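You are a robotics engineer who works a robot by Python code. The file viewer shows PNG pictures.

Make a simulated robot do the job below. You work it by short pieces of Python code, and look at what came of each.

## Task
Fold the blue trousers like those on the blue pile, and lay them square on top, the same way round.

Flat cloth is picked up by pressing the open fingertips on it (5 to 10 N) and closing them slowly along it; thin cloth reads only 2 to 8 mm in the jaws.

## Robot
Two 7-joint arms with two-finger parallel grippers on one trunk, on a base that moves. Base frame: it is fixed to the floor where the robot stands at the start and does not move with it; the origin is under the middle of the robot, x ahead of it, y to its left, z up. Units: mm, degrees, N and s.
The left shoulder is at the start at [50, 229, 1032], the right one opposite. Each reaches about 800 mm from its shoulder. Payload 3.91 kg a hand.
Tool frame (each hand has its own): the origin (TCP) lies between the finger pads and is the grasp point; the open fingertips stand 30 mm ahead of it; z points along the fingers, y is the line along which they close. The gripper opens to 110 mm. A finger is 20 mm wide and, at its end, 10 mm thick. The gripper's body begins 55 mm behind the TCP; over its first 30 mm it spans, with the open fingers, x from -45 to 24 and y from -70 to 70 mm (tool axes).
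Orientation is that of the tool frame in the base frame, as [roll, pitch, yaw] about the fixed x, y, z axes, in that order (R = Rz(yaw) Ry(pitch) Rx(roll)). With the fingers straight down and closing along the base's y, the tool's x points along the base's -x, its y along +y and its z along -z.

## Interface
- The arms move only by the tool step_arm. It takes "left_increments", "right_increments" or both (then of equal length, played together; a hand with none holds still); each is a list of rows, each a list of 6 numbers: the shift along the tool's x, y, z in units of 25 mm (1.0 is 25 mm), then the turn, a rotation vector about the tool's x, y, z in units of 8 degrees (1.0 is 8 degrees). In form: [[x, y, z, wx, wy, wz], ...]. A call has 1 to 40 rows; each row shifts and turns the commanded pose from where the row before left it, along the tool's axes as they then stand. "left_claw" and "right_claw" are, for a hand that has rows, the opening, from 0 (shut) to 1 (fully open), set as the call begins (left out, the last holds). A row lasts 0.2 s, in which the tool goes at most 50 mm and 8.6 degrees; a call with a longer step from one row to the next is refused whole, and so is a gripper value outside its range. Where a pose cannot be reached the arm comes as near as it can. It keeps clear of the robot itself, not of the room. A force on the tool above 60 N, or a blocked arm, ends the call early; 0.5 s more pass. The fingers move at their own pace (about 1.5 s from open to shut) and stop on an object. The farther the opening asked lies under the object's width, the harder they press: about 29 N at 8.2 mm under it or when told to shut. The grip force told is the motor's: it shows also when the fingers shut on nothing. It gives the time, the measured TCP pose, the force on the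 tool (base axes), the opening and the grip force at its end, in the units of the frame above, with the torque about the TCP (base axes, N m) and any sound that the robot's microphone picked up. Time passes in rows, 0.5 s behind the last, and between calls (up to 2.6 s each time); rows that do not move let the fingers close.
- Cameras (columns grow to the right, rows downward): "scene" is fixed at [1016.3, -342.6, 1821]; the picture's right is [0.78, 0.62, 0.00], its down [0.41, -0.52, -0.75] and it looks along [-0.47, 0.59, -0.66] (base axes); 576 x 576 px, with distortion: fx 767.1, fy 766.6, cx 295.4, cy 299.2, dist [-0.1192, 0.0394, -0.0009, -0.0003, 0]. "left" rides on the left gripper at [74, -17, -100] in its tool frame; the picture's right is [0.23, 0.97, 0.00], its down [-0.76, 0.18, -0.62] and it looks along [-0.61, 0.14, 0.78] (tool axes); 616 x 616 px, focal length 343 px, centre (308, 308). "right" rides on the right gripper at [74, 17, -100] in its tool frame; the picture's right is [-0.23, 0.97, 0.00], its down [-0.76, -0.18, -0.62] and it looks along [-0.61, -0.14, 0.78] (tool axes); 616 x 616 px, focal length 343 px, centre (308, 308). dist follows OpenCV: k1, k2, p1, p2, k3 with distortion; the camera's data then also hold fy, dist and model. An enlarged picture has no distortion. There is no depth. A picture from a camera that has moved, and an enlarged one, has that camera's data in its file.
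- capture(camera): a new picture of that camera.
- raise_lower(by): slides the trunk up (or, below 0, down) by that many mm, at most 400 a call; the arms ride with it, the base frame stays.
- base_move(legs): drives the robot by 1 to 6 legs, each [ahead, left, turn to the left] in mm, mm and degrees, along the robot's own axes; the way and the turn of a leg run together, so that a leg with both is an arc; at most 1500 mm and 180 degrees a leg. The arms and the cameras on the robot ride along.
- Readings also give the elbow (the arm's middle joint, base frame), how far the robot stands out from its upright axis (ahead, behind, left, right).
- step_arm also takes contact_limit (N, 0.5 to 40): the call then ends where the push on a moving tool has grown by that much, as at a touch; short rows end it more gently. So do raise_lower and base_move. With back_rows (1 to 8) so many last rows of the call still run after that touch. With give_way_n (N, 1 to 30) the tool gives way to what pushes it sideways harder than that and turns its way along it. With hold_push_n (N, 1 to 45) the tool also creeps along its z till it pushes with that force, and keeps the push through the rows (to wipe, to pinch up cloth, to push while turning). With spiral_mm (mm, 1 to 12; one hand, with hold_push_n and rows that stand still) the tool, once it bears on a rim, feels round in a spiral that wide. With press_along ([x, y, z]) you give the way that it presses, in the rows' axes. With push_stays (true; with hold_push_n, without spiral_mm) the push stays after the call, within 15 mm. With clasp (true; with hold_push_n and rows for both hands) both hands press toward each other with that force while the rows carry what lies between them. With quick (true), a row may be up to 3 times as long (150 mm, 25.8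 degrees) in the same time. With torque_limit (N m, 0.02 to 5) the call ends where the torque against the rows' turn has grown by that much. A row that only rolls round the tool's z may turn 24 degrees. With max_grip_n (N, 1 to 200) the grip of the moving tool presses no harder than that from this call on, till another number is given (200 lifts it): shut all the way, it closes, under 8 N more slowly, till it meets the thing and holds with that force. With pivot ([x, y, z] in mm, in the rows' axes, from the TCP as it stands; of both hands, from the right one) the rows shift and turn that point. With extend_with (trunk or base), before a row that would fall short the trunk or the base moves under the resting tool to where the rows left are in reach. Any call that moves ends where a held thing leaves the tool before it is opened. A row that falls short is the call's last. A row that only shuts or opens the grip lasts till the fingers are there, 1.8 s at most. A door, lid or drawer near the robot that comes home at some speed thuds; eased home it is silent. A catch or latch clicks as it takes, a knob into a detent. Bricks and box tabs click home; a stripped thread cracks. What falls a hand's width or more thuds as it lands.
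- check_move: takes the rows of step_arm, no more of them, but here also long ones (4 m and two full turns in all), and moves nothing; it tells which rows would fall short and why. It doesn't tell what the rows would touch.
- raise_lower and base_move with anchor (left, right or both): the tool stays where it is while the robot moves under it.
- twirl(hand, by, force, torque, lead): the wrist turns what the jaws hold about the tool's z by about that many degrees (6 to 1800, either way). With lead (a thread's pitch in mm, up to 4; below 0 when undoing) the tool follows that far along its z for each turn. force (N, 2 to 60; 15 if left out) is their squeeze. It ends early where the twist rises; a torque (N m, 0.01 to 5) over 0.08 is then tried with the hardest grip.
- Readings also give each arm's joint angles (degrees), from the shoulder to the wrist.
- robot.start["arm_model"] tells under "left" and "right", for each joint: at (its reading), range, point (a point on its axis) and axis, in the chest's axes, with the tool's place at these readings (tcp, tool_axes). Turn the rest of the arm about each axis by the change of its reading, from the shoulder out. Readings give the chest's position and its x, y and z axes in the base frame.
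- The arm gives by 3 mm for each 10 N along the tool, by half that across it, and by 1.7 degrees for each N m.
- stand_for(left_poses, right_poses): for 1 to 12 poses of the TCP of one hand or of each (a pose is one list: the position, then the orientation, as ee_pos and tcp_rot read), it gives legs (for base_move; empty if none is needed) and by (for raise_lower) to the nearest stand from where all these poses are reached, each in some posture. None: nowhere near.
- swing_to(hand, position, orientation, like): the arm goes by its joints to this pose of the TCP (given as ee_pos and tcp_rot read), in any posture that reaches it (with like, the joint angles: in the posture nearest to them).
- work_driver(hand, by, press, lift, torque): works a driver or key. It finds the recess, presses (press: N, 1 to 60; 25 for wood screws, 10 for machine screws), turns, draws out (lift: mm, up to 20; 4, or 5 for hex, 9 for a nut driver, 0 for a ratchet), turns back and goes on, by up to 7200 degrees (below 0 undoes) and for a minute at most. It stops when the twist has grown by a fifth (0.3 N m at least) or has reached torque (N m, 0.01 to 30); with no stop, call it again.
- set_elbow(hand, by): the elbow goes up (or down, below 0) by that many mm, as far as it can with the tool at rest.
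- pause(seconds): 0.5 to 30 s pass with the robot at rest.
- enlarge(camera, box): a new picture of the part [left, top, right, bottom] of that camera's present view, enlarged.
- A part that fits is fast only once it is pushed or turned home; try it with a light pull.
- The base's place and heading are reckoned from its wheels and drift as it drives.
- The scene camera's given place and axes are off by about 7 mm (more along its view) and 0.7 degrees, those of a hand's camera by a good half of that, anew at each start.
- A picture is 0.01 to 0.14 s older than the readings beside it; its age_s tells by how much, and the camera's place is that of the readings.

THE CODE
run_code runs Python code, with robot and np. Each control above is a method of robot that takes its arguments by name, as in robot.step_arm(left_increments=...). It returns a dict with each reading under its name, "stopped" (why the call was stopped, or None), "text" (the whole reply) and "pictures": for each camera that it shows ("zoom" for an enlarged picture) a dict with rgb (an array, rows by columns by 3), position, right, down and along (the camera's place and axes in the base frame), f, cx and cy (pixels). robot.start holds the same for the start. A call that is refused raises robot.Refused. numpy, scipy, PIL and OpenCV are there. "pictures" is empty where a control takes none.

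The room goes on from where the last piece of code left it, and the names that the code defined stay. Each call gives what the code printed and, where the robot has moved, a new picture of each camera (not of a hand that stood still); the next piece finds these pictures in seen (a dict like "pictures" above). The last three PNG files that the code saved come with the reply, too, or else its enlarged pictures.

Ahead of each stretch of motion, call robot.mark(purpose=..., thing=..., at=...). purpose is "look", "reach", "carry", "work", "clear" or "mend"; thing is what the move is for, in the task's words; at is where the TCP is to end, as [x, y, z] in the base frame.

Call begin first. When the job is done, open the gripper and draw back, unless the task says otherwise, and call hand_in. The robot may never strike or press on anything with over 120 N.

Request:
begin()

```text
The code runs in /workdir/runs/start0.
t: 0.0
left_ee_pos: [303.3, 456.9, 1062.0]
left_tcp_rot: [-179.9, 0.4, 179.7]
left_force: [0.0, 0.0, 0.0]
left_wrist_torque: [0.0, 0.0, 0.0]
left_finger_gap: 110.0
left_grip_force: 0.2
left_joint angles: [21.2, 122.7, -4.9, 104.6, 124.6, -98.6, 9.4]
left_elbow: [8.9, 491.0, 1193.9]
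right_ee_pos: [412.8, 7.4, 1107.5]
right_tcp_rot: [-179.7, -0.5, -179.8]
right_force: [0.0, 0.0, 0.0]
right_wrist_torque: [0.0, 0.0, 0.0]
right_finger_gap: 110.0
right_grip_force: 0.0
right_joint angles: [133.7, 8.1, -101.4, 74.5, -46.9, 98.3, -115.1]
right_elbow: [276.0, -252.9, 1243.0]
trunk travel left (down, up): [-252.0, 251.0]
robot x, y, heading: [-0.2, 0.7, -0.0]
stands out: [460.0, 300.0, 560.0, 320.0]
chest position: [-0.2, 0.0, 1031.8]
chest axes: [[1.0, 0.0, 0.0], [0.0, 1.0, 0.0], [0.0, 0.0, 1.0]]
at 0 s; pictures: scene, right, left
```

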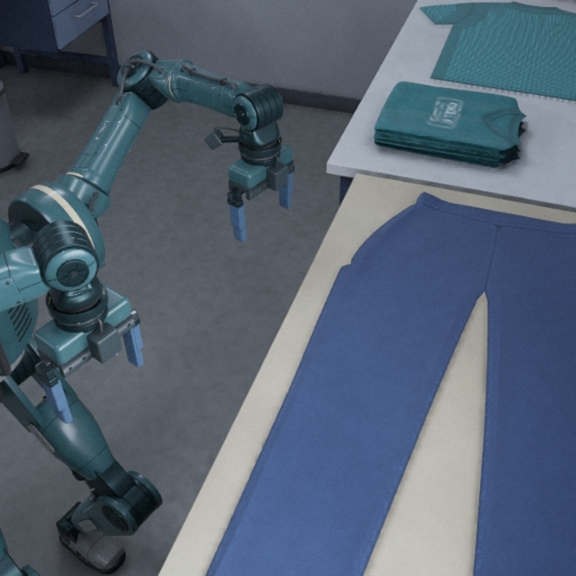

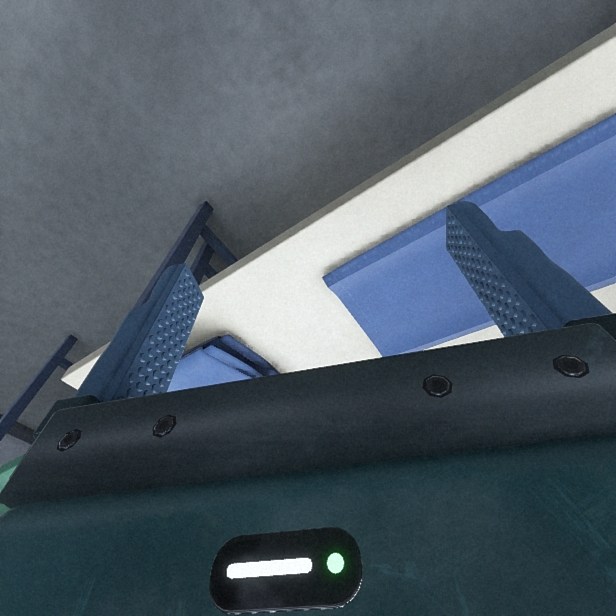

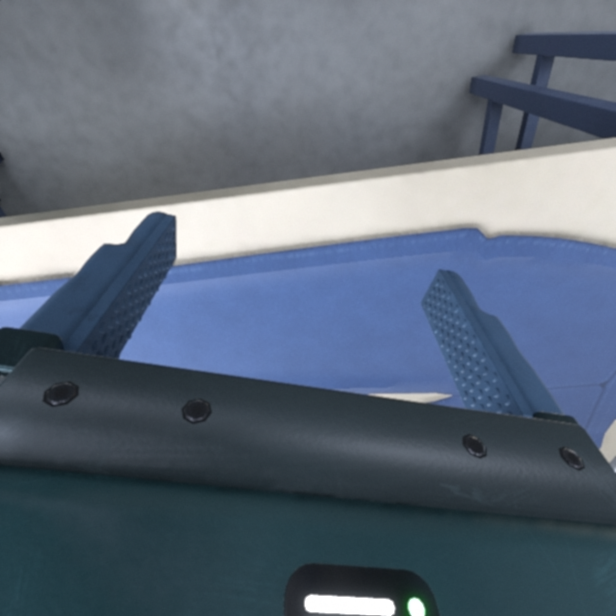

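```python
print(robot.start.keys())
for k,v in robot.start.items():
    if k not in('pictures','text','arm_model'): print(k,v)
for c,p in robot.start['pictures'].items():
    print(c,{k:(v if k!='rgb' else v.shape) for k,v in p.items()})
print(robot.start['arm_model'])
import os; print(os.getcwd(), os.listdir('.'))
```

```text
dict_keys(['stopped', 'text', 't', 'left_ee_pos', 'left_tcp_rot', 'left_force', 'left_wrist_torque', 'left_finger_gap', 'left_grip_force', 'left_joint angles', 'left_elbow', 'right_ee_pos', 'right_tcp_rot', 'right_force', 'right_wrist_torque', 'right_finger_gap', 'right_grip_force', 'right_joint angles', 'right_elbow', 'trunk travel left (down, up)', 'robot x, y, heading', 'stands out', 'chest position', 'chest axes', 'pictures', 'arm_model'])
stopped None
t 0.0
left_ee_pos [303.3, 456.9, 1062.0]
left_tcp_rot [-179.9, 0.4, 179.7]
left_force [0.0, 0.0, 0.0]
left_wrist_torque [0.0, 0.0, 0.0]
left_finger_gap 110.0
left_grip_force 0.2
left_joint angles [21.2, 122.7, -4.9, 104.6, 124.6, -98.6, 9.4]
left_elbow [8.9, 491.0, 1193.9]
right_ee_pos [412.8, 7.4, 1107.5]
right_tcp_rot [-179.7, -0.5, -179.8]
right_force [0.0, 0.0, 0.0]
right_wrist_torque [0.0, 0.0, 0.0]
right_finger_gap 110.0
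right_grip_force 0.0
right_joint angles [133.7, 8.1, -101.4, 74.5, -46.9, 98.3, -115.1]
right_elbow [276.0, -252.9, 1243.0]
trunk travel left (down, up) [-252.0, 251.0]
robot x, y, heading [-0.2, 0.7, -0.0]
stands out [460.0, 300.0, 560.0, 320.0]
chest position [-0.2, 0.0, 1031.8]
chest axes [[1.0, 0.0, 0.0], [0.0, 1.0, 0.0], [0.0, 0.0, 1.0]]
scene {'position': array([1016.3, -342.6, 1821. ]), 'right': array([0.7844, 0.6203, 0.    ]), 'down': array([ 0.4092, -0.5175, -0.7514]), 'along': array([-0.4661,  0.5894, -0.6598]), 'f': 767.1, 'cx': 295.4, 'cy': 299.2, 'fy': 766.6, 'dist': array([-0.1192,  0.0394, -0.0009, -0.0003,  0.    ]), 'model': 'radial', 'age_s': 0.113, 'rgb': (576, 576, 3)}
right {'position': array([ 341.1,   25.4, 1209.1]), 'right': array([ 0.2244,  0.9744, -0.007 ]), 'down': array([ 0.7674, -0.1723,  0.6177]), 'along': array([ 0.6007, -0.1439, -0.7864]), 'f': 342.6, 'cx': 308.0, 'cy': 308.0, 'age_s': 0.101, 'rgb': (616, 616, 3)}
left {'position': array([ 228.4,  440.3, 1161.8]), 'right': array([-0.2213,  0.9752, -0.003 ]), 'down': array([0.7579, 0.174 , 0.6288]), 'along': array([ 0.6138,  0.1368, -0.7776]), 'f': 342.6, 'cx': 308.0, 'cy': 308.0, 'age_s': 0.102, 'rgb': (616, 616, 3)}
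{'left': {'at': [21.2, 122.72, -4.94, 104.56, 124.63, -98.56, 9.38], 'range': [[-66.0, 170.0], [-23.0, 147.0], [-147.0, 147.0], [2.0, 144.0], [-164.0, 164.0], [-115.0, 115.0], [-172.0, 172.0]], 'point': [[50.0, 164.6, 0.0], [50.0, 229.0, 0.0], [31.8, 307.2, 46.9], [8.5, 490.7, 162.1], [103.0, 491.3, 188.3], [301.6, 457.3, 220.3], [302.0, 457.3, 165.3]], 'axis': [[0.0, -1.0, 0.0], [0.9323, 0.0, 0.3616], [0.1954, -0.8413, -0.5039], [0.2228, 0.5385, -0.8126], [-0.9735, 0.1665, -0.1566], [-0.1685, -0.9857, -0.0001], [-0.0077, 0.0013, 1.0]], 'slides': [False, False, False, False, False, False, False], 'tcp': [303.0, 457.1, 30.3], 'tool_axes': [[-1.0, 0.0056, -0.0077], [0.0056, 1.0, -0.0012], [0.0077, -0.0013, -1.0]]}, 'right': {'at': [133.75, 8.08, -101.43, 74.55, -46.92, 98.3, -115.12], 'range': [[-66.0, 170.0], [-23.0, 147.0], [-147.0, 147.0], [2.0, 144.0], [-164.0, 164.0], [-115.0, 115.0], [-172.0, 172.0]], 'point': [[50.0, -164.6, 0.0], [50.0, -229.0, 0.0], [116.5, -242.1, 63.7], [276.5, -253.1, 211.3], [329.2, -174.8, 237.8], [414.5, 8.4, 265.6], [414.1, 8.1, 210.6]], 'axis': [[0.0, -1.0, 0.0], [0.6915, 0.0, -0.7224], [0.7153, -0.1405, 0.6846], [-0.6576, 0.1962, 0.7273], [0.4185, 0.898, 0.1362], [-0.9067, 0.4217, 0.0056], [-0.0086, -0.0052, -1.0]], 'slides': [False, False, False, False, False, False, False], 'tcp': [412.9, 7.4, 75.6], 'tool_axes': [[-1.0, -0.0031, 0.0086], [-0.0032, 1.0, -0.0051], [-0.0086, -0.0052, -1.0]]}}
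/workdir/runs/start0 ['now.json', '.link', '.new', '.mark', '.shown', 'printed.txt', 'pics']
at 0 s; pictures: none, as the robot has not moved
```

```python
import numpy as np, cv2
from PIL import Image
from scipy.spatial.transform import Rotation as Rot
np.set_printoptions(precision=1,suppress=True,linewidth=150)
def ray(p,u,v):
    if 'dist' in p and p.get('dist') is not None:
        K=np.array([[p['f'],0,p['cx']],[0,p.get('fy',p['f']),p['cy']],[0,0,1]])
        x,y=cv2.undistortPoints(np.array([[[u,v]]],float),K,np.array(p['dist'],float))[0,0]
    else:
        x,y=(u-p['cx'])/p['f'],(v-p['cy'])/p.get('fy',p['f'])
    d=x*np.array(p['right'])+y*np.array(p['down'])+np.array(p['along'])
    return np.array(p['position'],float),d/np.linalg.norm(d)
def onz(p,u,v,z):
    o,d=ray(p,u,v); return o+d*(z-o[2])/d[2]
def proj(p,P):
    P=np.atleast_2d(np.array(P,float))-np.array(p['position'])
    c=np.stack([P@np.array(p['right']),P@np.array(p['down']),P@np.array(p['along'])],1)
    x=c[:,0]/c[:,2]; y=c[:,1]/c[:,2]
    if 'dist' in p and p.get('dist') is not None:
        k1,k2,p1,p2,k3=p['dist']; r2=x*x+y*y
        s=1+k1*r2+k2*r2**2+k3*r2**3
        x,y=x*s+2*p1*x*y+p2*(r2+2*x*x), y*s+p1*(r2+2*y*y)+2*p2*x*y
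    uv=np.stack([p['cx']+p['f']*x,p['cy']+p.get('fy',p['f'])*y],1)
    uv[c[:,2]<=0]=-1e4
    return uv
def tri(*obs):
    A=np.zeros((3,3));b=np.zeros(3);R=[]
    for p,u,v in obs:
        o,d=ray(p,u,v);M=np.eye(3)-np.outer(d,d);A+=M;b+=M@o;R.append((o,M))
    X=np.linalg.solve(A,b)
    return X,[round(float(np.linalg.norm(M@(X-o))),1) for o,M in R]
def save(a,name,s=1):
    im=Image.fromarray(np.asarray(a).astype(np.uint8))
    if s!=1: im=im.resize((int(im.width*s),int(im.height*s)),Image.BICUBIC)
    im.save(name)
S0=robot.start['pictures']
z1=robot.enlarge(camera='scene',box=[300,150,576,426])['pictures']['zoom']
z2=robot.enlarge(camera='left',box=[340,170,616,446])['pictures']['zoom']
z3=robot.enlarge(camera='right',box=[130,220,400,490])['pictures']['zoom']
print({k:(v if k!='rgb' else v.shape) for k,v in z1.items()})
print(tri((S0['scene'],345,266),(S0['left'],487,237)))
print(tri((S0['scene'],485,291),(S0['left'],452,396)))
```

```text
{'position': array([1016.3, -342.6, 1821. ]), 'right': array([0.8, 0.6, 0. ]), 'down': array([ 0.4, -0.5, -0.8]), 'along': array([-0.5,  0.6, -0.7]), 'f': 1568.1, 'cx': -9.5, 'cy': 311.0, 'age_s': 0.113, 'rgb': (576, 576, 3)}
(array([348. , 656.1, 851.5]), [6.5, 6.5])
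(array([607.1, 760.8, 845. ]), [12.4, 12.4])
at 0 s; pictures: 002_zoom.png, 003_zoom.png, 004_zoom.png
```

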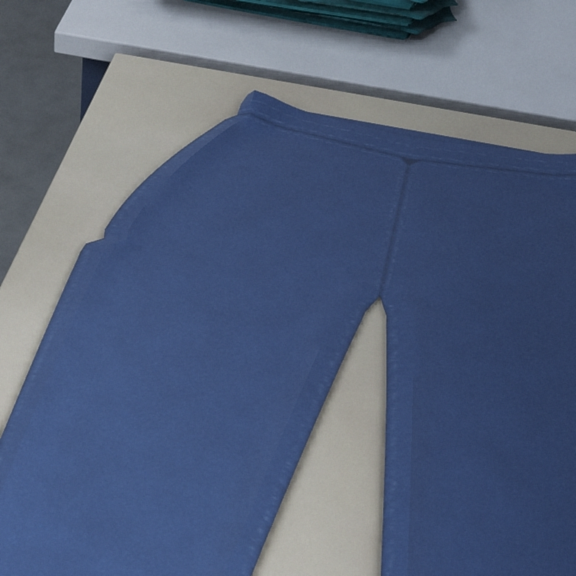

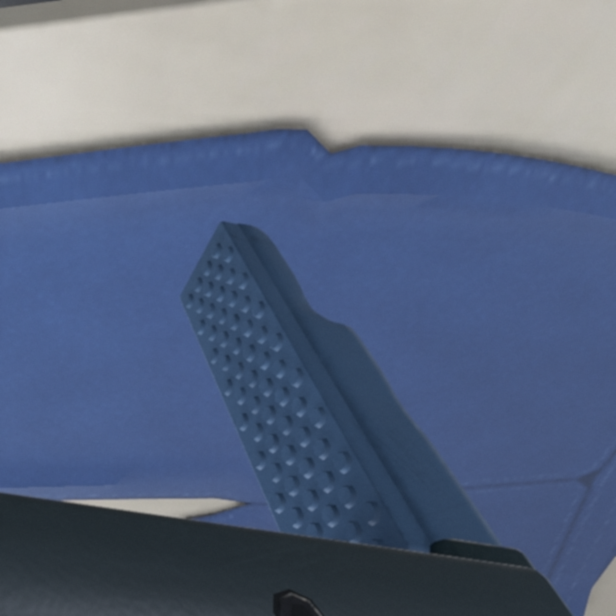

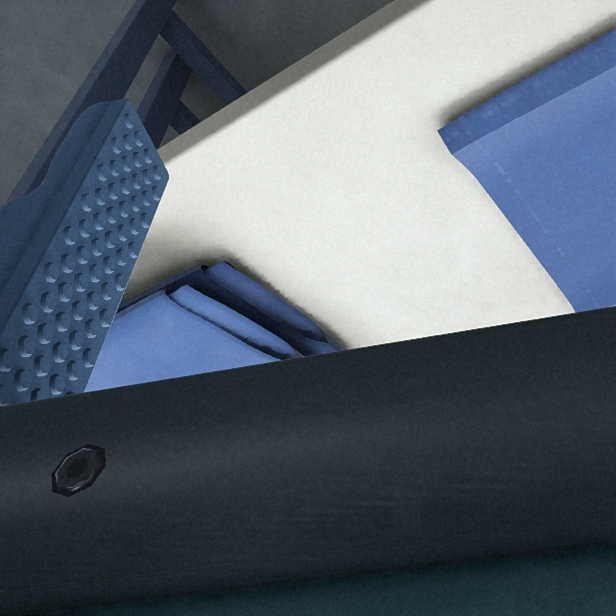

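```python
def ortho(p,z,xr,yr,res=2.0,grid=100):
    # picture: up = +x, left = +y
    xs=np.arange(xr[1],xr[0],-res); ys=np.arange(yr[1],yr[0],-res)
    X,Y=np.meshgrid(xs,ys,indexing='ij')
    P=np.stack([X.ravel(),Y.ravel(),np.full(X.size,z)],1)
    uv=proj(p,P).astype(np.float32)
    if 'dist' in p:
        c=(P-p['position']); r=np.hypot(c@p['right'],c@p['down'])/(c@p['along']); uv[r>0.8]=-1e4
    im=cv2.remap(np.ascontiguousarray(p['rgb']),uv[:,0].reshape(X.shape),uv[:,1].reshape(X.shape),cv2.INTER_CUBIC)
    if grid: im=gridon(im,xr,yr,res,grid)
    return im
def gridon(im,xr,yr,res,grid):
    im=im.copy(); ov=im.copy()
    for x in range(int(np.ceil(xr[0]/grid))*grid,int(xr[1])+1,grid):
        r=int(round((xr[1]-x)/res)); cv2.line(ov,(0,r),(im.shape[1],r),(255,255,0),1)
    for y in range(int(np.ceil(yr[0]/grid))*grid,int(yr[1])+1,grid):
        c=int(round((yr[1]-y)/res)); cv2.line(ov,(c,0),(c,im.shape[0]),(255,255,0),1)
    im=cv2.addWeighted(ov,0.3,im,0.7,0)
    for x in range(int(np.ceil(xr[0]/grid))*grid,int(xr[1])+1,grid):
        r=int(round((xr[1]-x)/res)); cv2.putText(im,str(x),(2,r-2),0,0.4,(255,60,60),1)
    for y in range(int(np.ceil(yr[0]/grid))*grid,int(yr[1])+1,grid):
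        c=int(round((yr[1]-y)/res)); cv2.putText(im,str(y),(c+2,12),0,0.4,(255,60,60),1)
    return im
xr=(100,1200);yr=(-900,1300)
for c in S0: save(ortho(S0[c],850,xr,yr),f'o_{c}.png')
```

```text
at 0 s; pictures: o_scene.png, o_right.png, o_left.png
```

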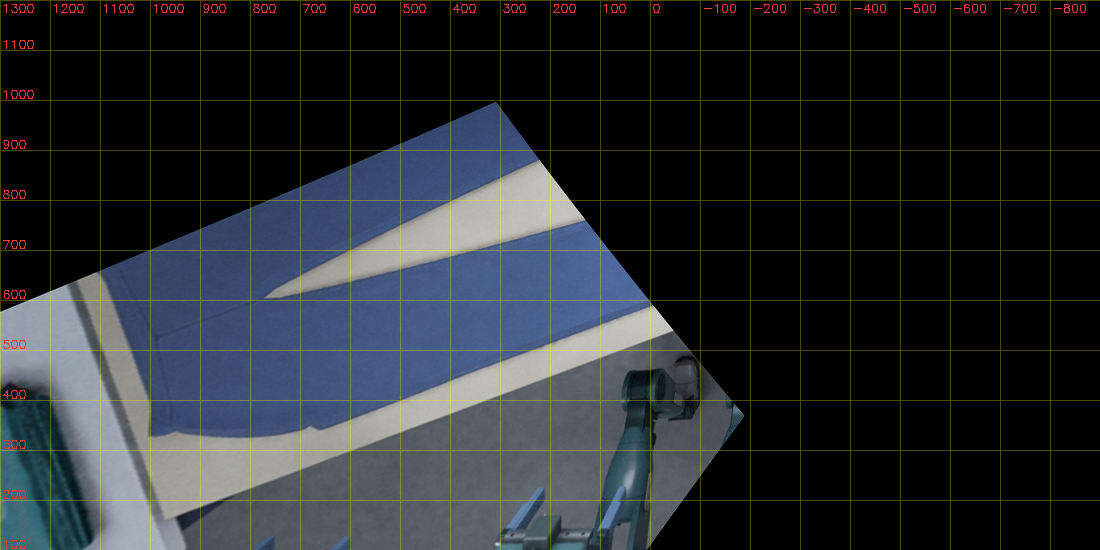

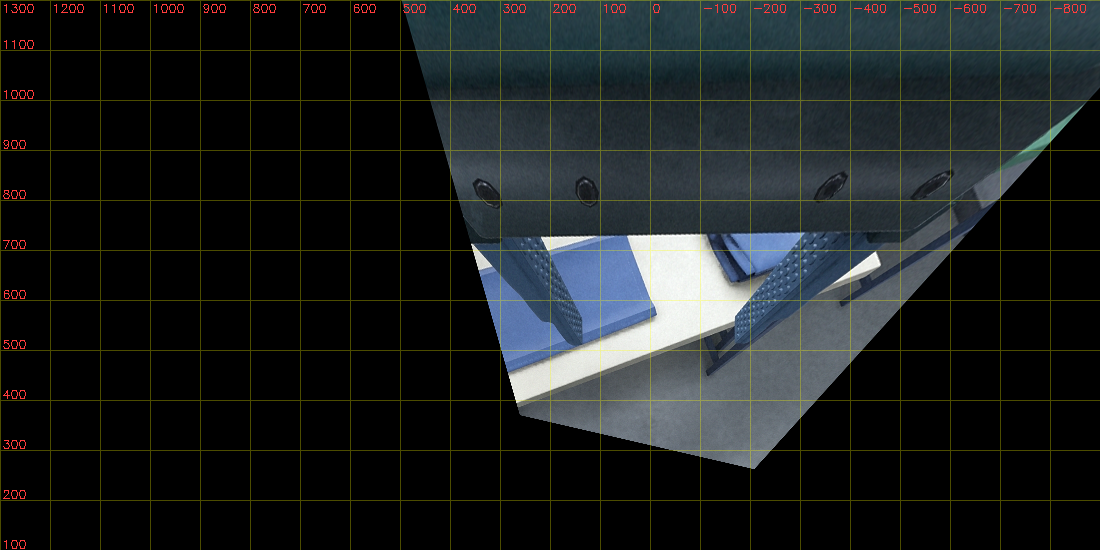

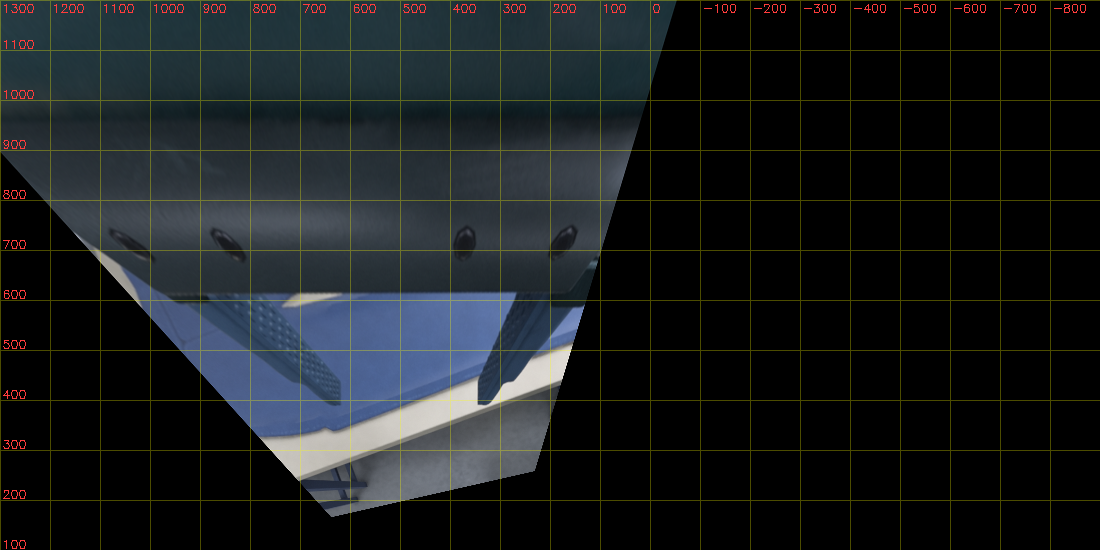

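```python
z1=robot.enlarge(camera='scene',box=[0,140,436,576])['pictures']['zoom']
z2=robot.enlarge(camera='right',box=[0,180,330,510])['pictures']['zoom']
z3=robot.enlarge(camera='scene',box=[326,0,576,250])['pictures']['zoom']
# table edge from the three cameras, for several heights
for z in (820,830,840,850):
    print(z)
    for c,pts in (('scene',[(355,175),(158,576)]),('left',[(0,226),(616,149)]),('right',[(616,36),(62,378)])):
        a,b=[onz(S0[c],u,v,z) for u,v in pts]
        d=(a-b)[:2]; d/=np.linalg.norm(d); n=np.array([d[1],-d[0]]); n*=np.sign(n[0])
        th=np.radians(20.3); n0=np.array([np.cos(th),np.sin(th)])
        print('  ',c,a,b,round(np.degrees(np.arctan2(n[1],n[0])),2),round(a[:2]@n0,1),round(b[:2]@n0,1))
```

```text
820
   scene [ 138.5 1001.5  820. ] [526.2 -37.6 820. ] 20.46 477.4 480.5
   left [461.6 151.6 820. ] [248.5 737.7 820. ] 19.98 485.5 489.0
   right [399.7 288.9 820. ] [ 695.3 -496.5  820. ] 20.63 475.1 479.8
830
   scene [147.3 988.  830. ] [531.1 -40.6 830. ] 20.46 480.9 484.0
   left [454.8 160.1 830. ] [247.9 729.  830. ] 19.98 482.1 485.4
   right [398.2 282.1 830. ] [ 686.2 -483.1  830. ] 20.63 471.3 476.0
840
   scene [156.1 974.6 840. ] [536.  -43.6 840. ] 20.46 484.5 487.6
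   left [447.9 168.5 840. ] [247.3 720.3 840. ] 19.98 478.6 481.9
   right [396.7 275.3 840. ] [ 677.1 -469.7  840. ] 20.63 467.6 472.1
850
   scene [164.8 961.2 850. ] [540.9 -46.7 850. ] 20.46 488.1 491.1
   left [441.1 177.  850. ] [246.8 711.6 850. ] 19.98 475.1 478.3
   right [395.2 268.6 850. ] [ 668.  -456.3  850. ] 20.63 463.8 468.2
at 0 s; pictures: 005_zoom.png, 006_zoom.png, 007_zoom.png
```

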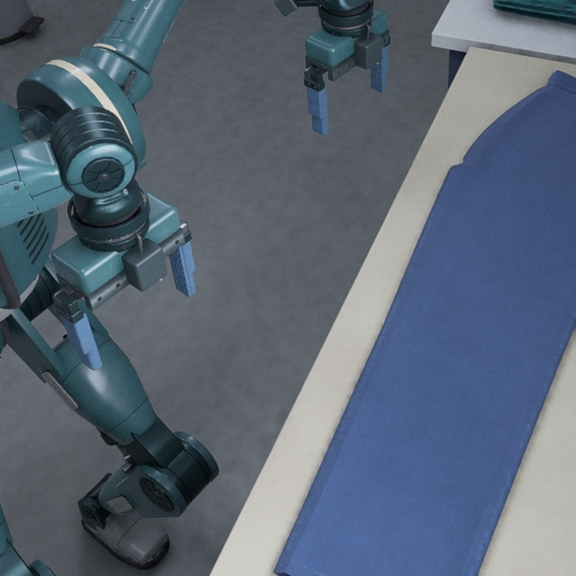

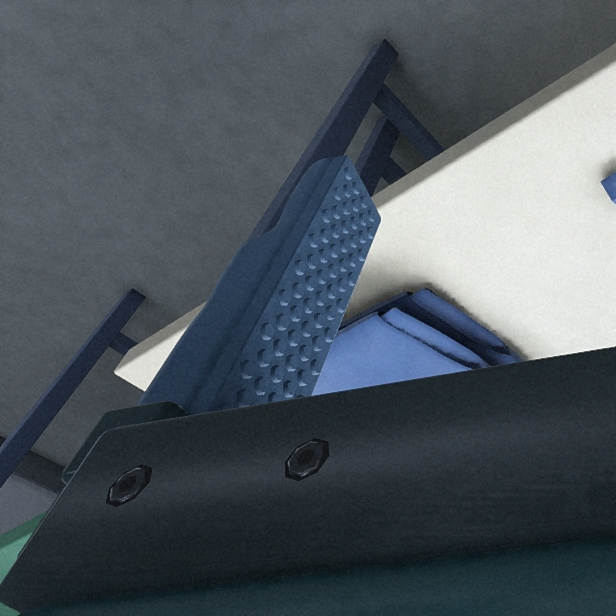

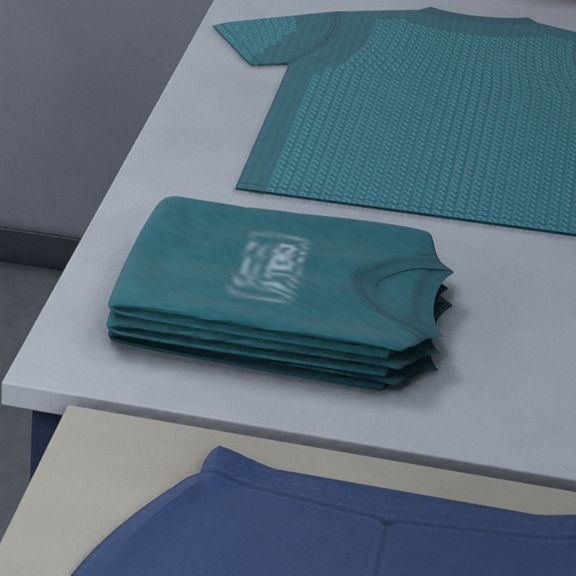

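```python
from scipy.spatial.transform import Slerp
R0=np.diag([-1.,1,-1])
def Rz(a): return Rot.from_euler('z',a,degrees=True).as_matrix()
def Ry(a): return Rot.from_euler('y',a,degrees=True).as_matrix()
def Rx(a): return Rot.from_euler('x',a,degrees=True).as_matrix()
def ori(yaw,tilt=0,spin=0): return Rz(yaw)@Ry(-tilt)@Rz(spin)@R0
def rpy(R): return Rot.from_matrix(R).as_euler('xyz',degrees=True)
def Rof(e): return Rot.from_euler('xyz',e,degrees=True).as_matrix()
last=robot.start
def pose(h,r=None):
    r=r or last
    return np.array(r[h+'_ee_pos'],float),Rof(r[h+'_tcp_rot'])
def rows_from(p0,Ra,poses):
    rows=[];p=np.array(p0,float);R=Ra
    for q,Q in poses:
        d=R.T@(np.array(q,float)-p)/25; w=Rot.from_matrix(R.T@Q).as_rotvec(degrees=True)/8
        rows.append([float(x) for x in (*d,*w)]); p=np.array(q,float);R=Q
    return rows
def line(p0,Ra,p1,Rb,n,ease=True):
    s=np.arange(1,n+1)/n
    if ease: s=0.5*s+0.5*(3*s**2-2*s**3)
    sl=Slerp([0,1],Rot.from_matrix([Ra,Rb]))
    return [(np.array(p0)+(np.array(p1)-np.array(p0))*t,sl(min(t,1)).as_matrix()) for t in s]
def nrows(p0,Ra,p1,Rb,mm=36,dg=6.3):
    return max(1,int(np.ceil(max(np.linalg.norm(np.array(p1)-p0)/mm,np.degrees(Rot.from_matrix(Ra.T@Rb).magnitude())/dg))))
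def show(r):
    global last
    last=r
    print('stopped:',r.get('stopped'),'t',r.get('t'))
    for h in('left','right'):
        if h+'_ee_pos' in r: print(h,r[h+'_ee_pos'],r[h+'_tcp_rot'],'F',r[h+'_force'],'gap',r[h+'_finger_gap'],'gf',r[h+'_grip_force'],'\n    q',r[h+'_joint angles'],'el',r[h+'_elbow'])
    print('base',r.get('robot x, y, heading'),'chest',r.get('chest position'),'out',r.get('stands out'))
    known={'stopped','text','t','pictures','trunk travel left (down, up)','robot x, y, heading','stands out','chest position','chest axes'}
    for k in r:
        if k not in known and not k.startswith(('left_','right_')): print('  *',k,r[k])
def plan(L=None,Rr=None,n=None,mm=36,dg=6.3):
    T={'left':L,'right':Rr}; T={h:t for h,t in T.items() if t is not None}
    n=n or max(nrows(*pose(h),*t,mm=mm,dg=dg) for h,t in T.items())
    return {h+'_increments':rows_from(*pose(h),line(*pose(h),*t,n)) for h,t in T.items()}
Lt=(np.array([400,400,1290.]),ori(12,28))
Rt=(np.array([590,-170,1170.]),ori(-12,14))
kw=plan(Lt,Rt); print(len(kw['left_increments']))
print(robot.check_move(**kw)['text'])
```

```text
8
every row is in reach
at 0 s; pictures: scene
```

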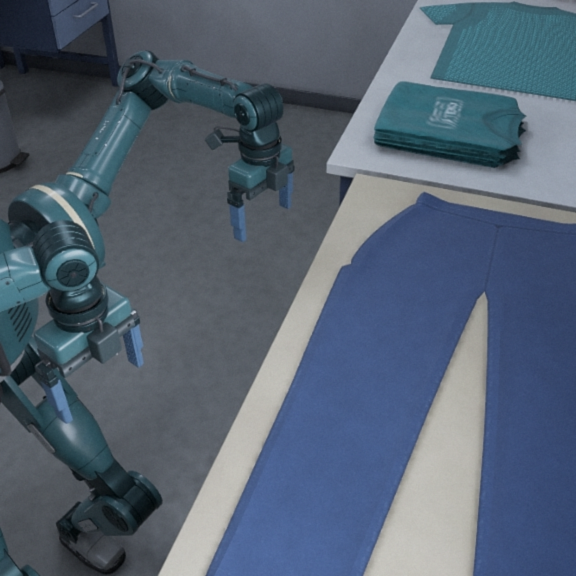

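```python
Lt=(np.array([400,400,1290.]),ori(12,28))
Rt=(np.array([600,-180,1170.]),ori(-18,14))
robot.mark(purpose='look',thing='blue pile and blue trousers',at=[600,-180,1170])
r=robot.step_arm(**plan(Lt,Rt)); show(r)
```

```text
stopped: None t 2.1
left [399.7, 399.7, 1290.0] [179.9, 27.8, -168.1] F [0.3, 0.3, 0.0] gap 110.0 gf 0.1 
    q [-2.4, 140.2, 33.6, 69.7, 126.4, -98.7, 20.0] el [76.9, 418.8, 1276.1]
right [599.5, -179.9, 1169.3] [180.0, 14.1, 162.3] F [-0.3, 0.2, 0.0] gap 110.0 gf 0.1 
    q [127.5, 6.3, -112.1, 27.0, -66.5, 104.3, -144.6] el [301.1, -243.9, 1214.1]
base [-0.2, 0.7, -0.0] chest [-0.2, 0.0, 1031.7] out [640.0, 300.0, 490.0, 310.0]
  * left joints allow a turn about the tool's z of [200.0, -150.0]
  * right joints allow a turn about the tool's z of [320.0, -20.0]
at 2 s; pictures: scene, right, left
```

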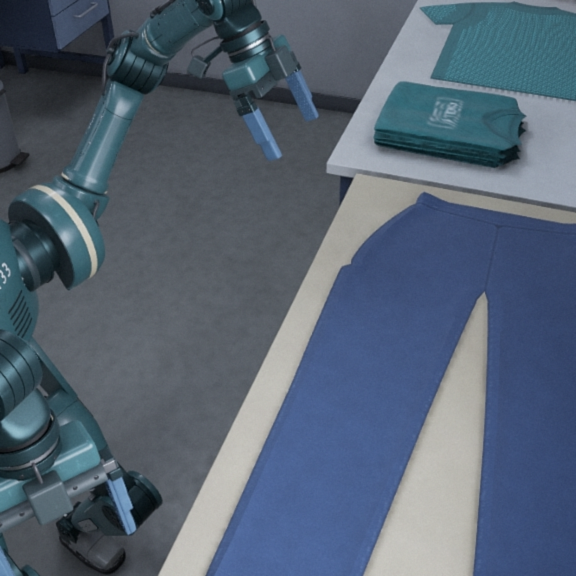

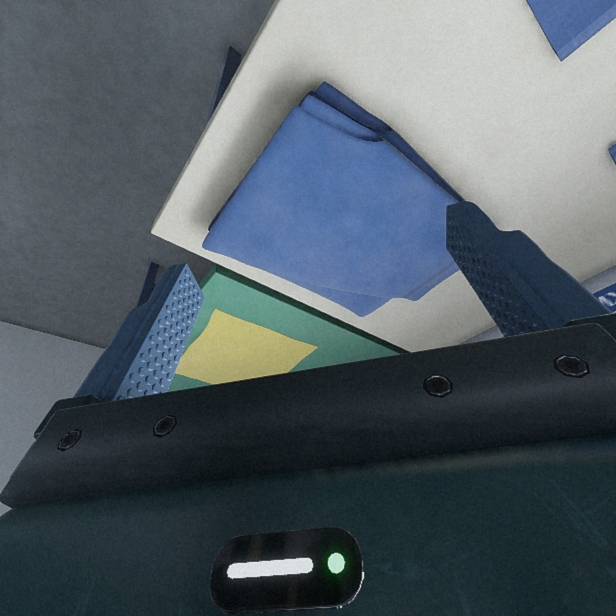

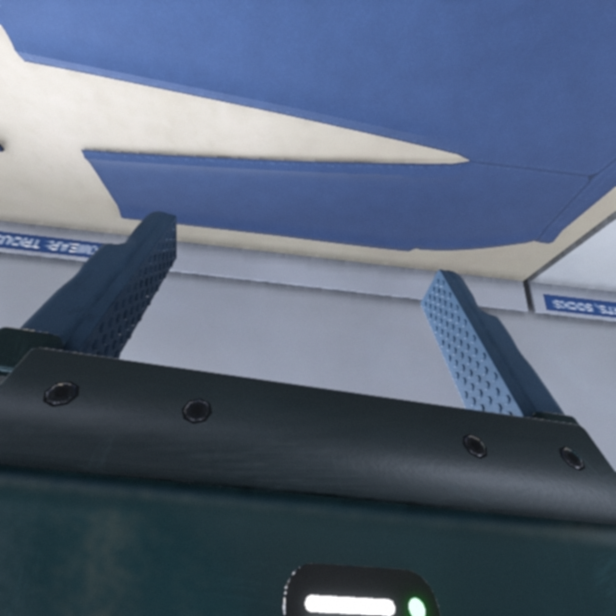

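```python
S1={k:dict(v) for k,v in seen.items()}
TH=20.4
Tm=Rz(TH)
def W(u,v,z): return Tm@np.array([u,v,z],float)
def U(P): return Tm.T@np.array(P,float)
def orthoT(p,z,ur,vr,res=2.0,grid=100):
    xs=np.arange(ur[1],ur[0],-res); ys=np.arange(vr[1],vr[0],-res)
    X,Y=np.meshgrid(xs,ys,indexing='ij')
    P=np.stack([X.ravel(),Y.ravel(),np.full(X.size,z)],1)@Tm.T
    uv=proj(p,P).astype(np.float32)
    if 'dist' in p:
        c=(P-p['position']); r=np.hypot(c@p['right'],c@p['down'])/(c@p['along']); uv[r>0.8]=-1e4
    im=cv2.remap(np.ascontiguousarray(p['rgb']),uv[:,0].reshape(X.shape),uv[:,1].reshape(X.shape),cv2.INTER_CUBIC)
    if grid: im=gridon(im,ur,vr,res,grid)
    return im
zp=robot.enlarge(camera='right',box=[190,60,480,350])['pictures']['zoom']
save(np.rot90(zp['rgb'],2),'pile.png',1.6)
a=[orthoT(S1[c],830,(400,1300),(-800,1000),1.8) for c in('left','scene')]
save(np.vstack(a),'o1.png')
save(orthoT(S1['right'],830,(400,1300),(-800,100),1.0),'o2.png')
```

```text
at 2 s; pictures: pile.png, o1.png, o2.png
```

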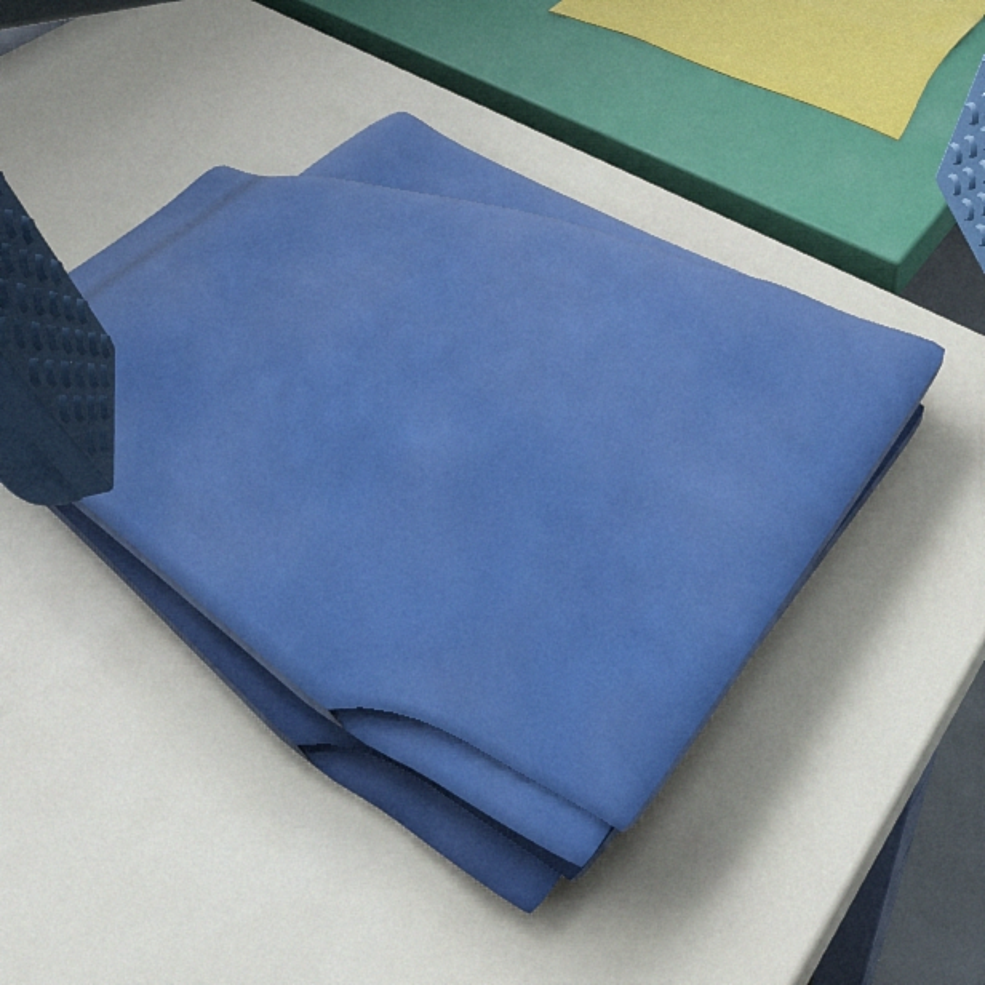

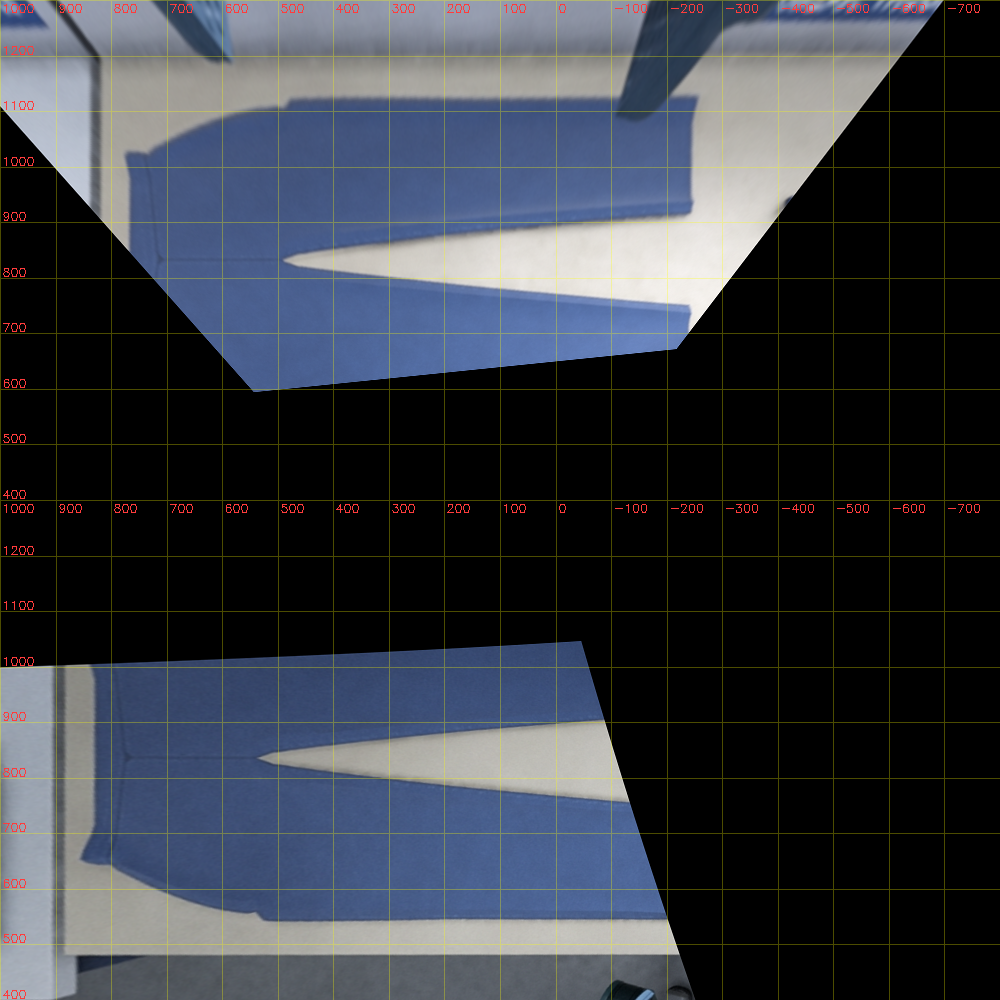

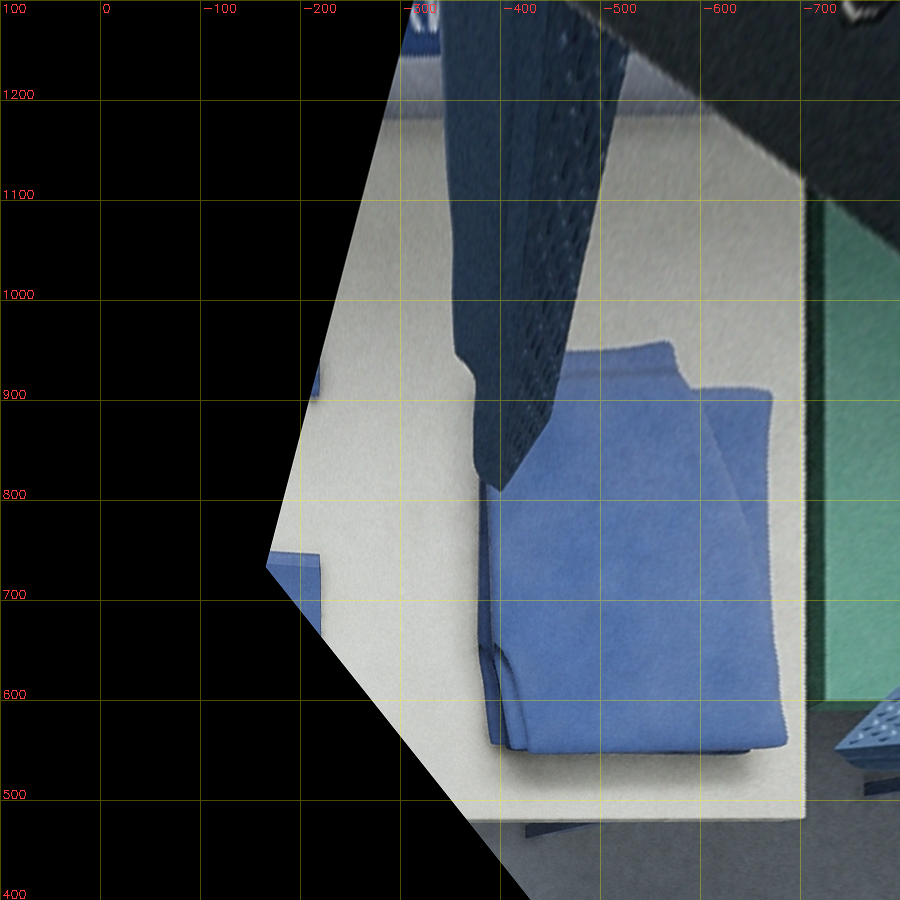

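```python
def zoom(cam,box,name,rot=True,g=1.0,s=1.5):
    z=robot.enlarge(camera=cam,box=box)['pictures']['zoom']
    a=z['rgb'].astype(float)
    a=255*(a/255)**g
    save(np.rot90(a,2) if rot else a,name,s); return z
za=zoom('right',[285,70,405,190],'a.png',g=0.6)
zb=zoom('right',[190,130,320,260],'b.png',g=0.6)
zc=zoom('right',[330,200,470,340],'c.png',g=0.8)
print('table corner',tri((S0['right'],62,378),(S1['right'],151,233)))
print('pile lower corner',tri((S0['right'],130+226*270/616,220+260*270/616),(S1['right'],324,82)))
print('pile top corner',tri((S0['right'],130+166*270/616,220+293*270/616),(S1['right'],297,106)))
print('crotch',tri((S0['left'],452,396),(S1['left'],469,160)),tri((S0['scene'],485,291),(S1['left'],469,160)))
print('hem inner near',tri((S1['right'],561,61),(S1['left'],24,62)))
print('waist mid',tri((S0['left'],603,385),(S1['left'],591,176)))
```

```text
table corner (array([ 709.2, -514.7,  805.4]), [1.4, 1.4])
pile lower corner (array([ 661.3, -174.1,  821.3]), [1.4, 1.4])
pile top corner (array([ 656. , -207.3,  850.5]), [1.5, 1.5])
crotch (array([603.2, 747.2, 837.8]), [2.7, 2.7]) (array([606.4, 753.3, 849.1]), [14.8, 14.8])
hem inner near (array([768.2,  48.6, 848.1]), [3.3, 3.3])
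waist mid (array([527.8, 948.6, 840. ]), [2.3, 2.3])
at 2 s; pictures: a.png, b.png, c.png
```

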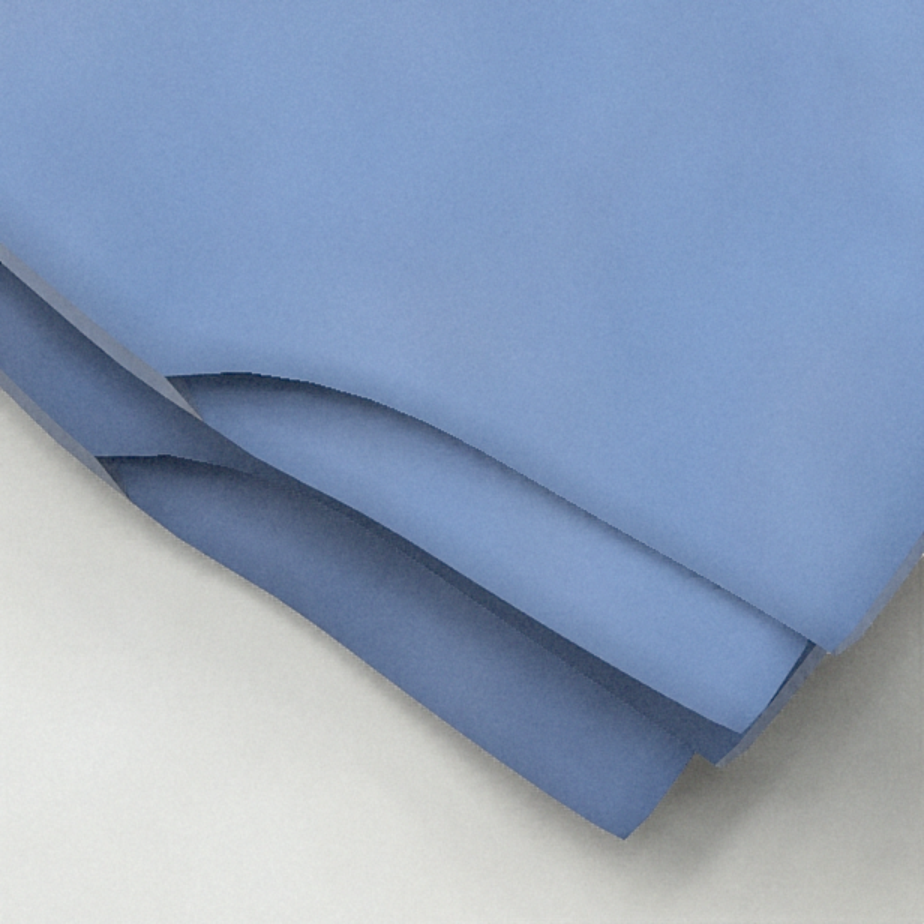

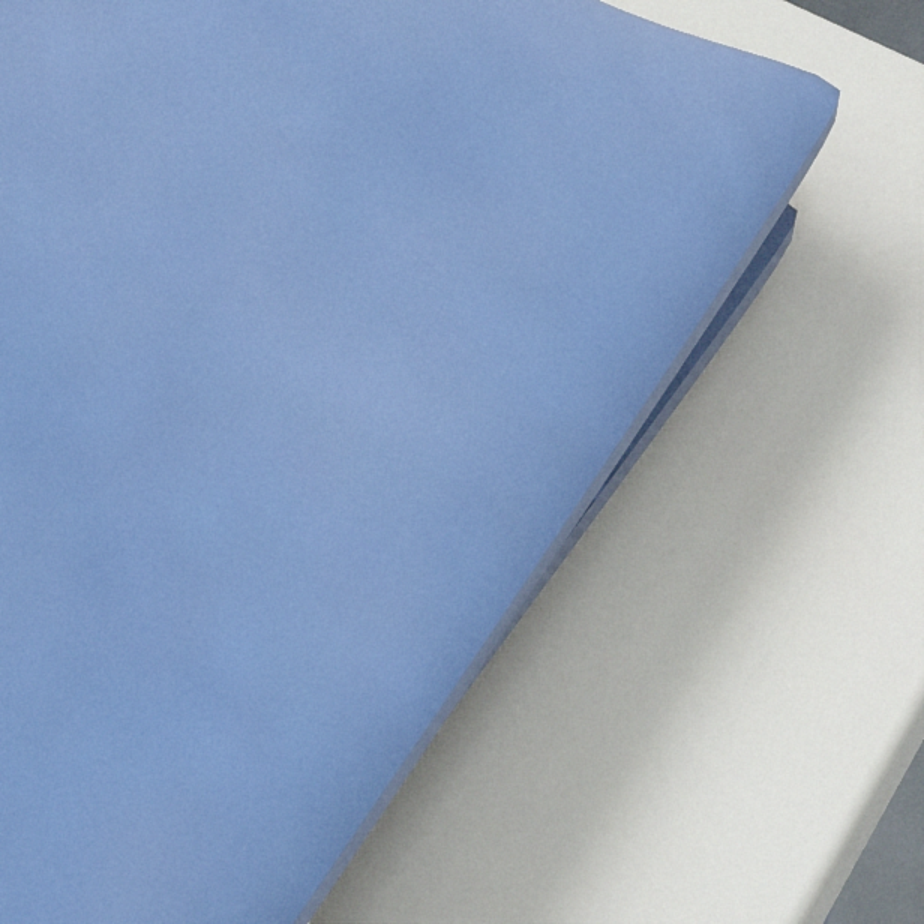

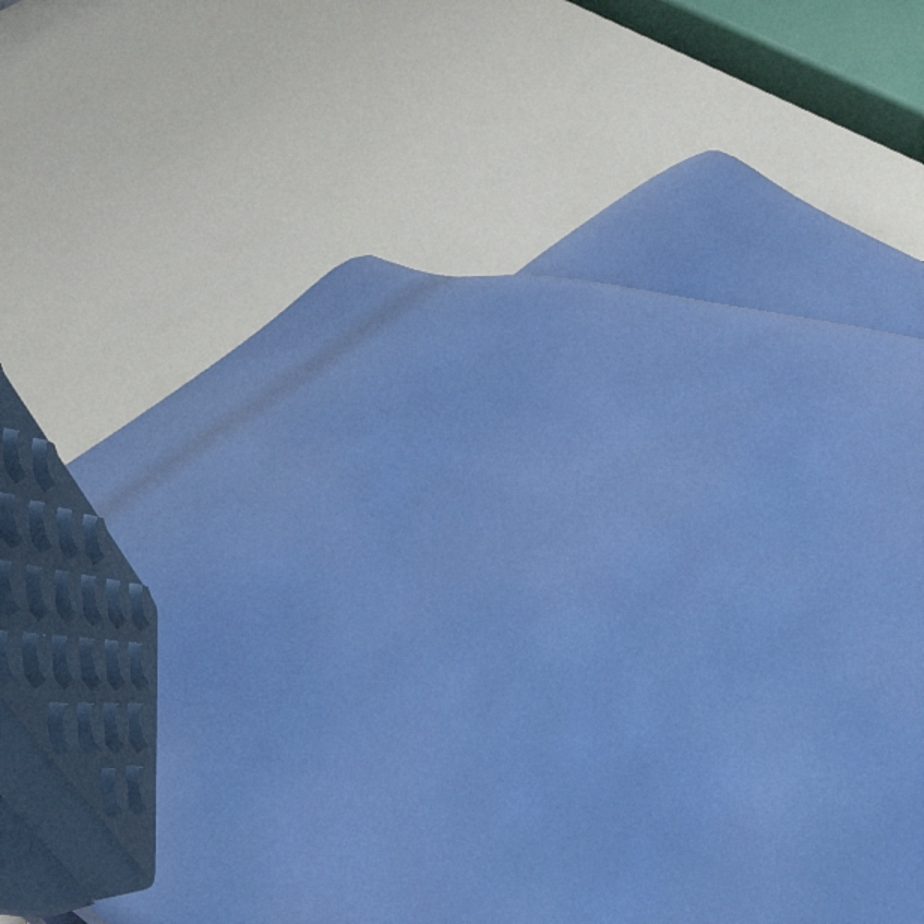

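```python
p=S1['scene']
im=cv2.resize(np.ascontiguousarray(p['rgb']),None,fx=2,fy=2,interpolation=cv2.INTER_CUBIC)
im=(255*(im/255)**0.7).astype(np.uint8)
def dot(im,P,txt,col=(255,255,0),s=2,p=p):
    u,v=proj(p,P)[0]*s; cv2.circle(im,(int(u),int(v)),3,col,-1); cv2.putText(im,txt,(int(u)+4,int(v)),0,0.4,col,1)
for z in (600,700,835,1032,1200):
    for x in (0,100,200):
        dot(im,[x,0,z],f'{x},0,{z}')
dot(im,[50,229,1032],'sh',(255,0,0))
for x in(-100,0,100,200):
    for y in (100,200): dot(im,[x,y,0],f'{x},{y},0',(0,255,255))
save(im[:,:700],'body.png')
for y in (100,150,200):
    o,d=ray(p,160,497); print('knee front',o+d*(y-o[1])/d[1])
print(onz(p,126,556,0),onz(p,58,535,0))
```

```text
knee front [372.8 100.  717.7]
knee front [300.1 150.  593.1]
knee front [227.4 200.  468.4]
[ 17.3 199.6   0. ] [-173.2  124.8    0. ]
at 2 s; pictures: body.png
```

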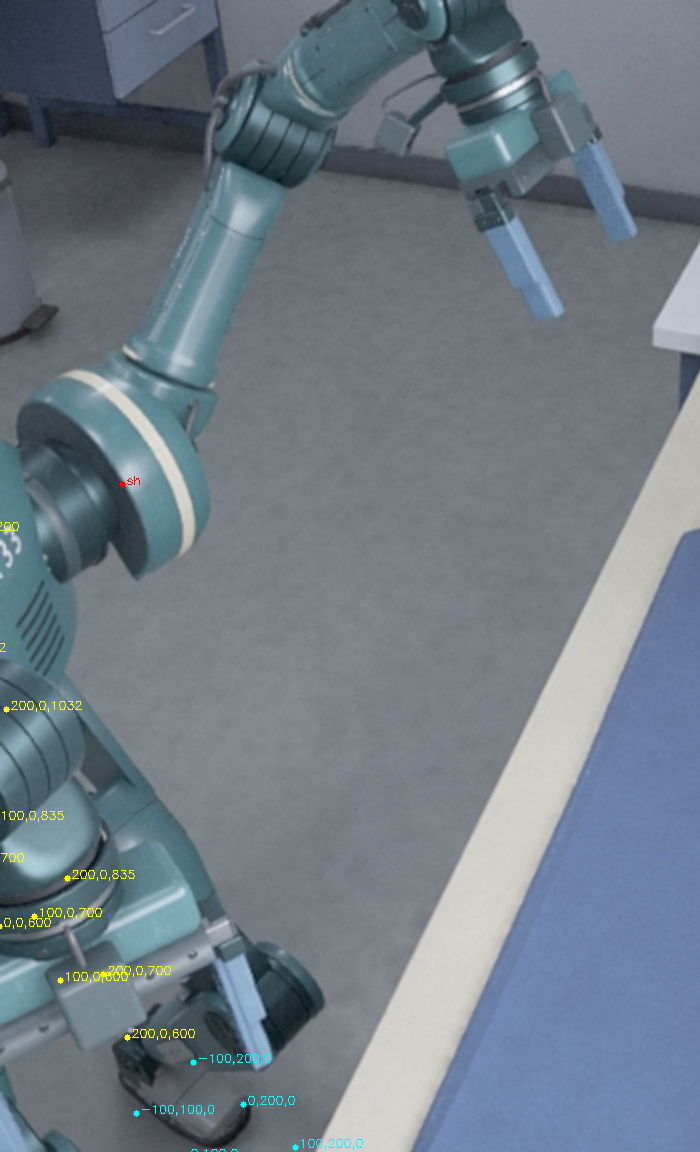

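```python
from scipy.optimize import least_squares
AM=robot.start['arm_model']
def fk(h,q,full=False):
    m=AM[h]; R=np.eye(3); t=np.zeros(3); pts=[]
    for i in range(7):
        a=np.array(m['axis'][i]); a=a/np.linalg.norm(a); c=np.array(m['point'][i])
        pts.append(R@c+t)
        Ri=Rot.from_rotvec(a*np.radians(q[i]-m['at'][i])).as_matrix()
        t=R@(c-Ri@c)+t; R=R@Ri
    P=R@np.array(m['tcp'])+t; Q=R@np.array(m['tool_axes']).T
    return (P,Q,pts) if full else (P,Q)
for h in('left','right'):
    P,Q=fk(h,last[h+'_joint angles']); print(P+last['chest position'],rpy(Q),last[h+'_ee_pos'],last[h+'_tcp_rot'])
    P,Q,pts=fk(h,[0]*7,True); print(np.array(pts),P,Q)
def ik(h,P,Q,q0,w=0.02,marg=3):
    rg=np.array(AM[h]['range']); lo=rg[:,0]+marg; hi=rg[:,1]-marg
    q0=np.clip(np.array(q0,float),lo+1e-3,hi-1e-3)
    def f(q):
        p,R=fk(h,q); return np.r_[p-P,3*Rot.from_matrix(Q.T@R).as_rotvec(degrees=True),w*(q-q0)]
    s=least_squares(f,q0,bounds=(lo,hi),max_nfev=60)
    return s.x,np.linalg.norm(s.fun[:3]),np.linalg.norm(s.fun[3:6])/3
def mask_trousers(im):
    a=im.astype(float); return (a[...,2]-a[...,0]>25)
zl=robot.enlarge(camera='left',box=[330,30,616,316])['pictures']['zoom']
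zl2=robot.enlarge(camera='left',box=[0,0,286,286])['pictures']['zoom']
save(np.vstack([orthoT(zl,840,(650,1250),(-350,900),1.2),orthoT(zl2,840,(650,1250),(-350,900),1.2)]),'o1.png')
zs=robot.enlarge(camera='scene',box=[330,170,576,416])['pictures']['zoom']
save(orthoT(zs,840,(450,1050),(200,900),0.7),'o2.png')
```

```text
[ 399.5  399.4 1289.7] [ 179.9   27.7 -168.1] [399.7, 399.7, 1290.0] [179.9, 27.8, -168.1]
[[  50.   164.6    0. ]
 [  50.   229.     0. ]
 [  50.   229.1  -93. ]
 [  70.   229.  -310. ]
 [  50.   229.  -406. ]
 [  50.   228.9 -610. ]
 [  50.   229.  -665. ]] [  50.  229. -800.] [[-1.  0. -0.]
 [ 0.  1. -0.]
 [ 0.  0. -1.]]
[ 599.2 -180.1 1169.5] [-179.9   14.1  162.3] [599.5, -179.9, 1169.3] [180.0, 14.1, 162.3]
[[  50.  -164.6    0. ]
 [  50.  -229.     0. ]
 [  50.  -229.   -93. ]
 [  70.1 -229.  -310. ]
 [  50.1 -229.  -406. ]
 [  50.1 -229.  -610. ]
 [  50.  -229.  -665. ]] [  50. -229. -800.] [[-1.  0. -0.]
 [ 0.  1. -0.]
 [ 0.  0. -1.]]
at 2 s; pictures: o1.png, o2.png
```

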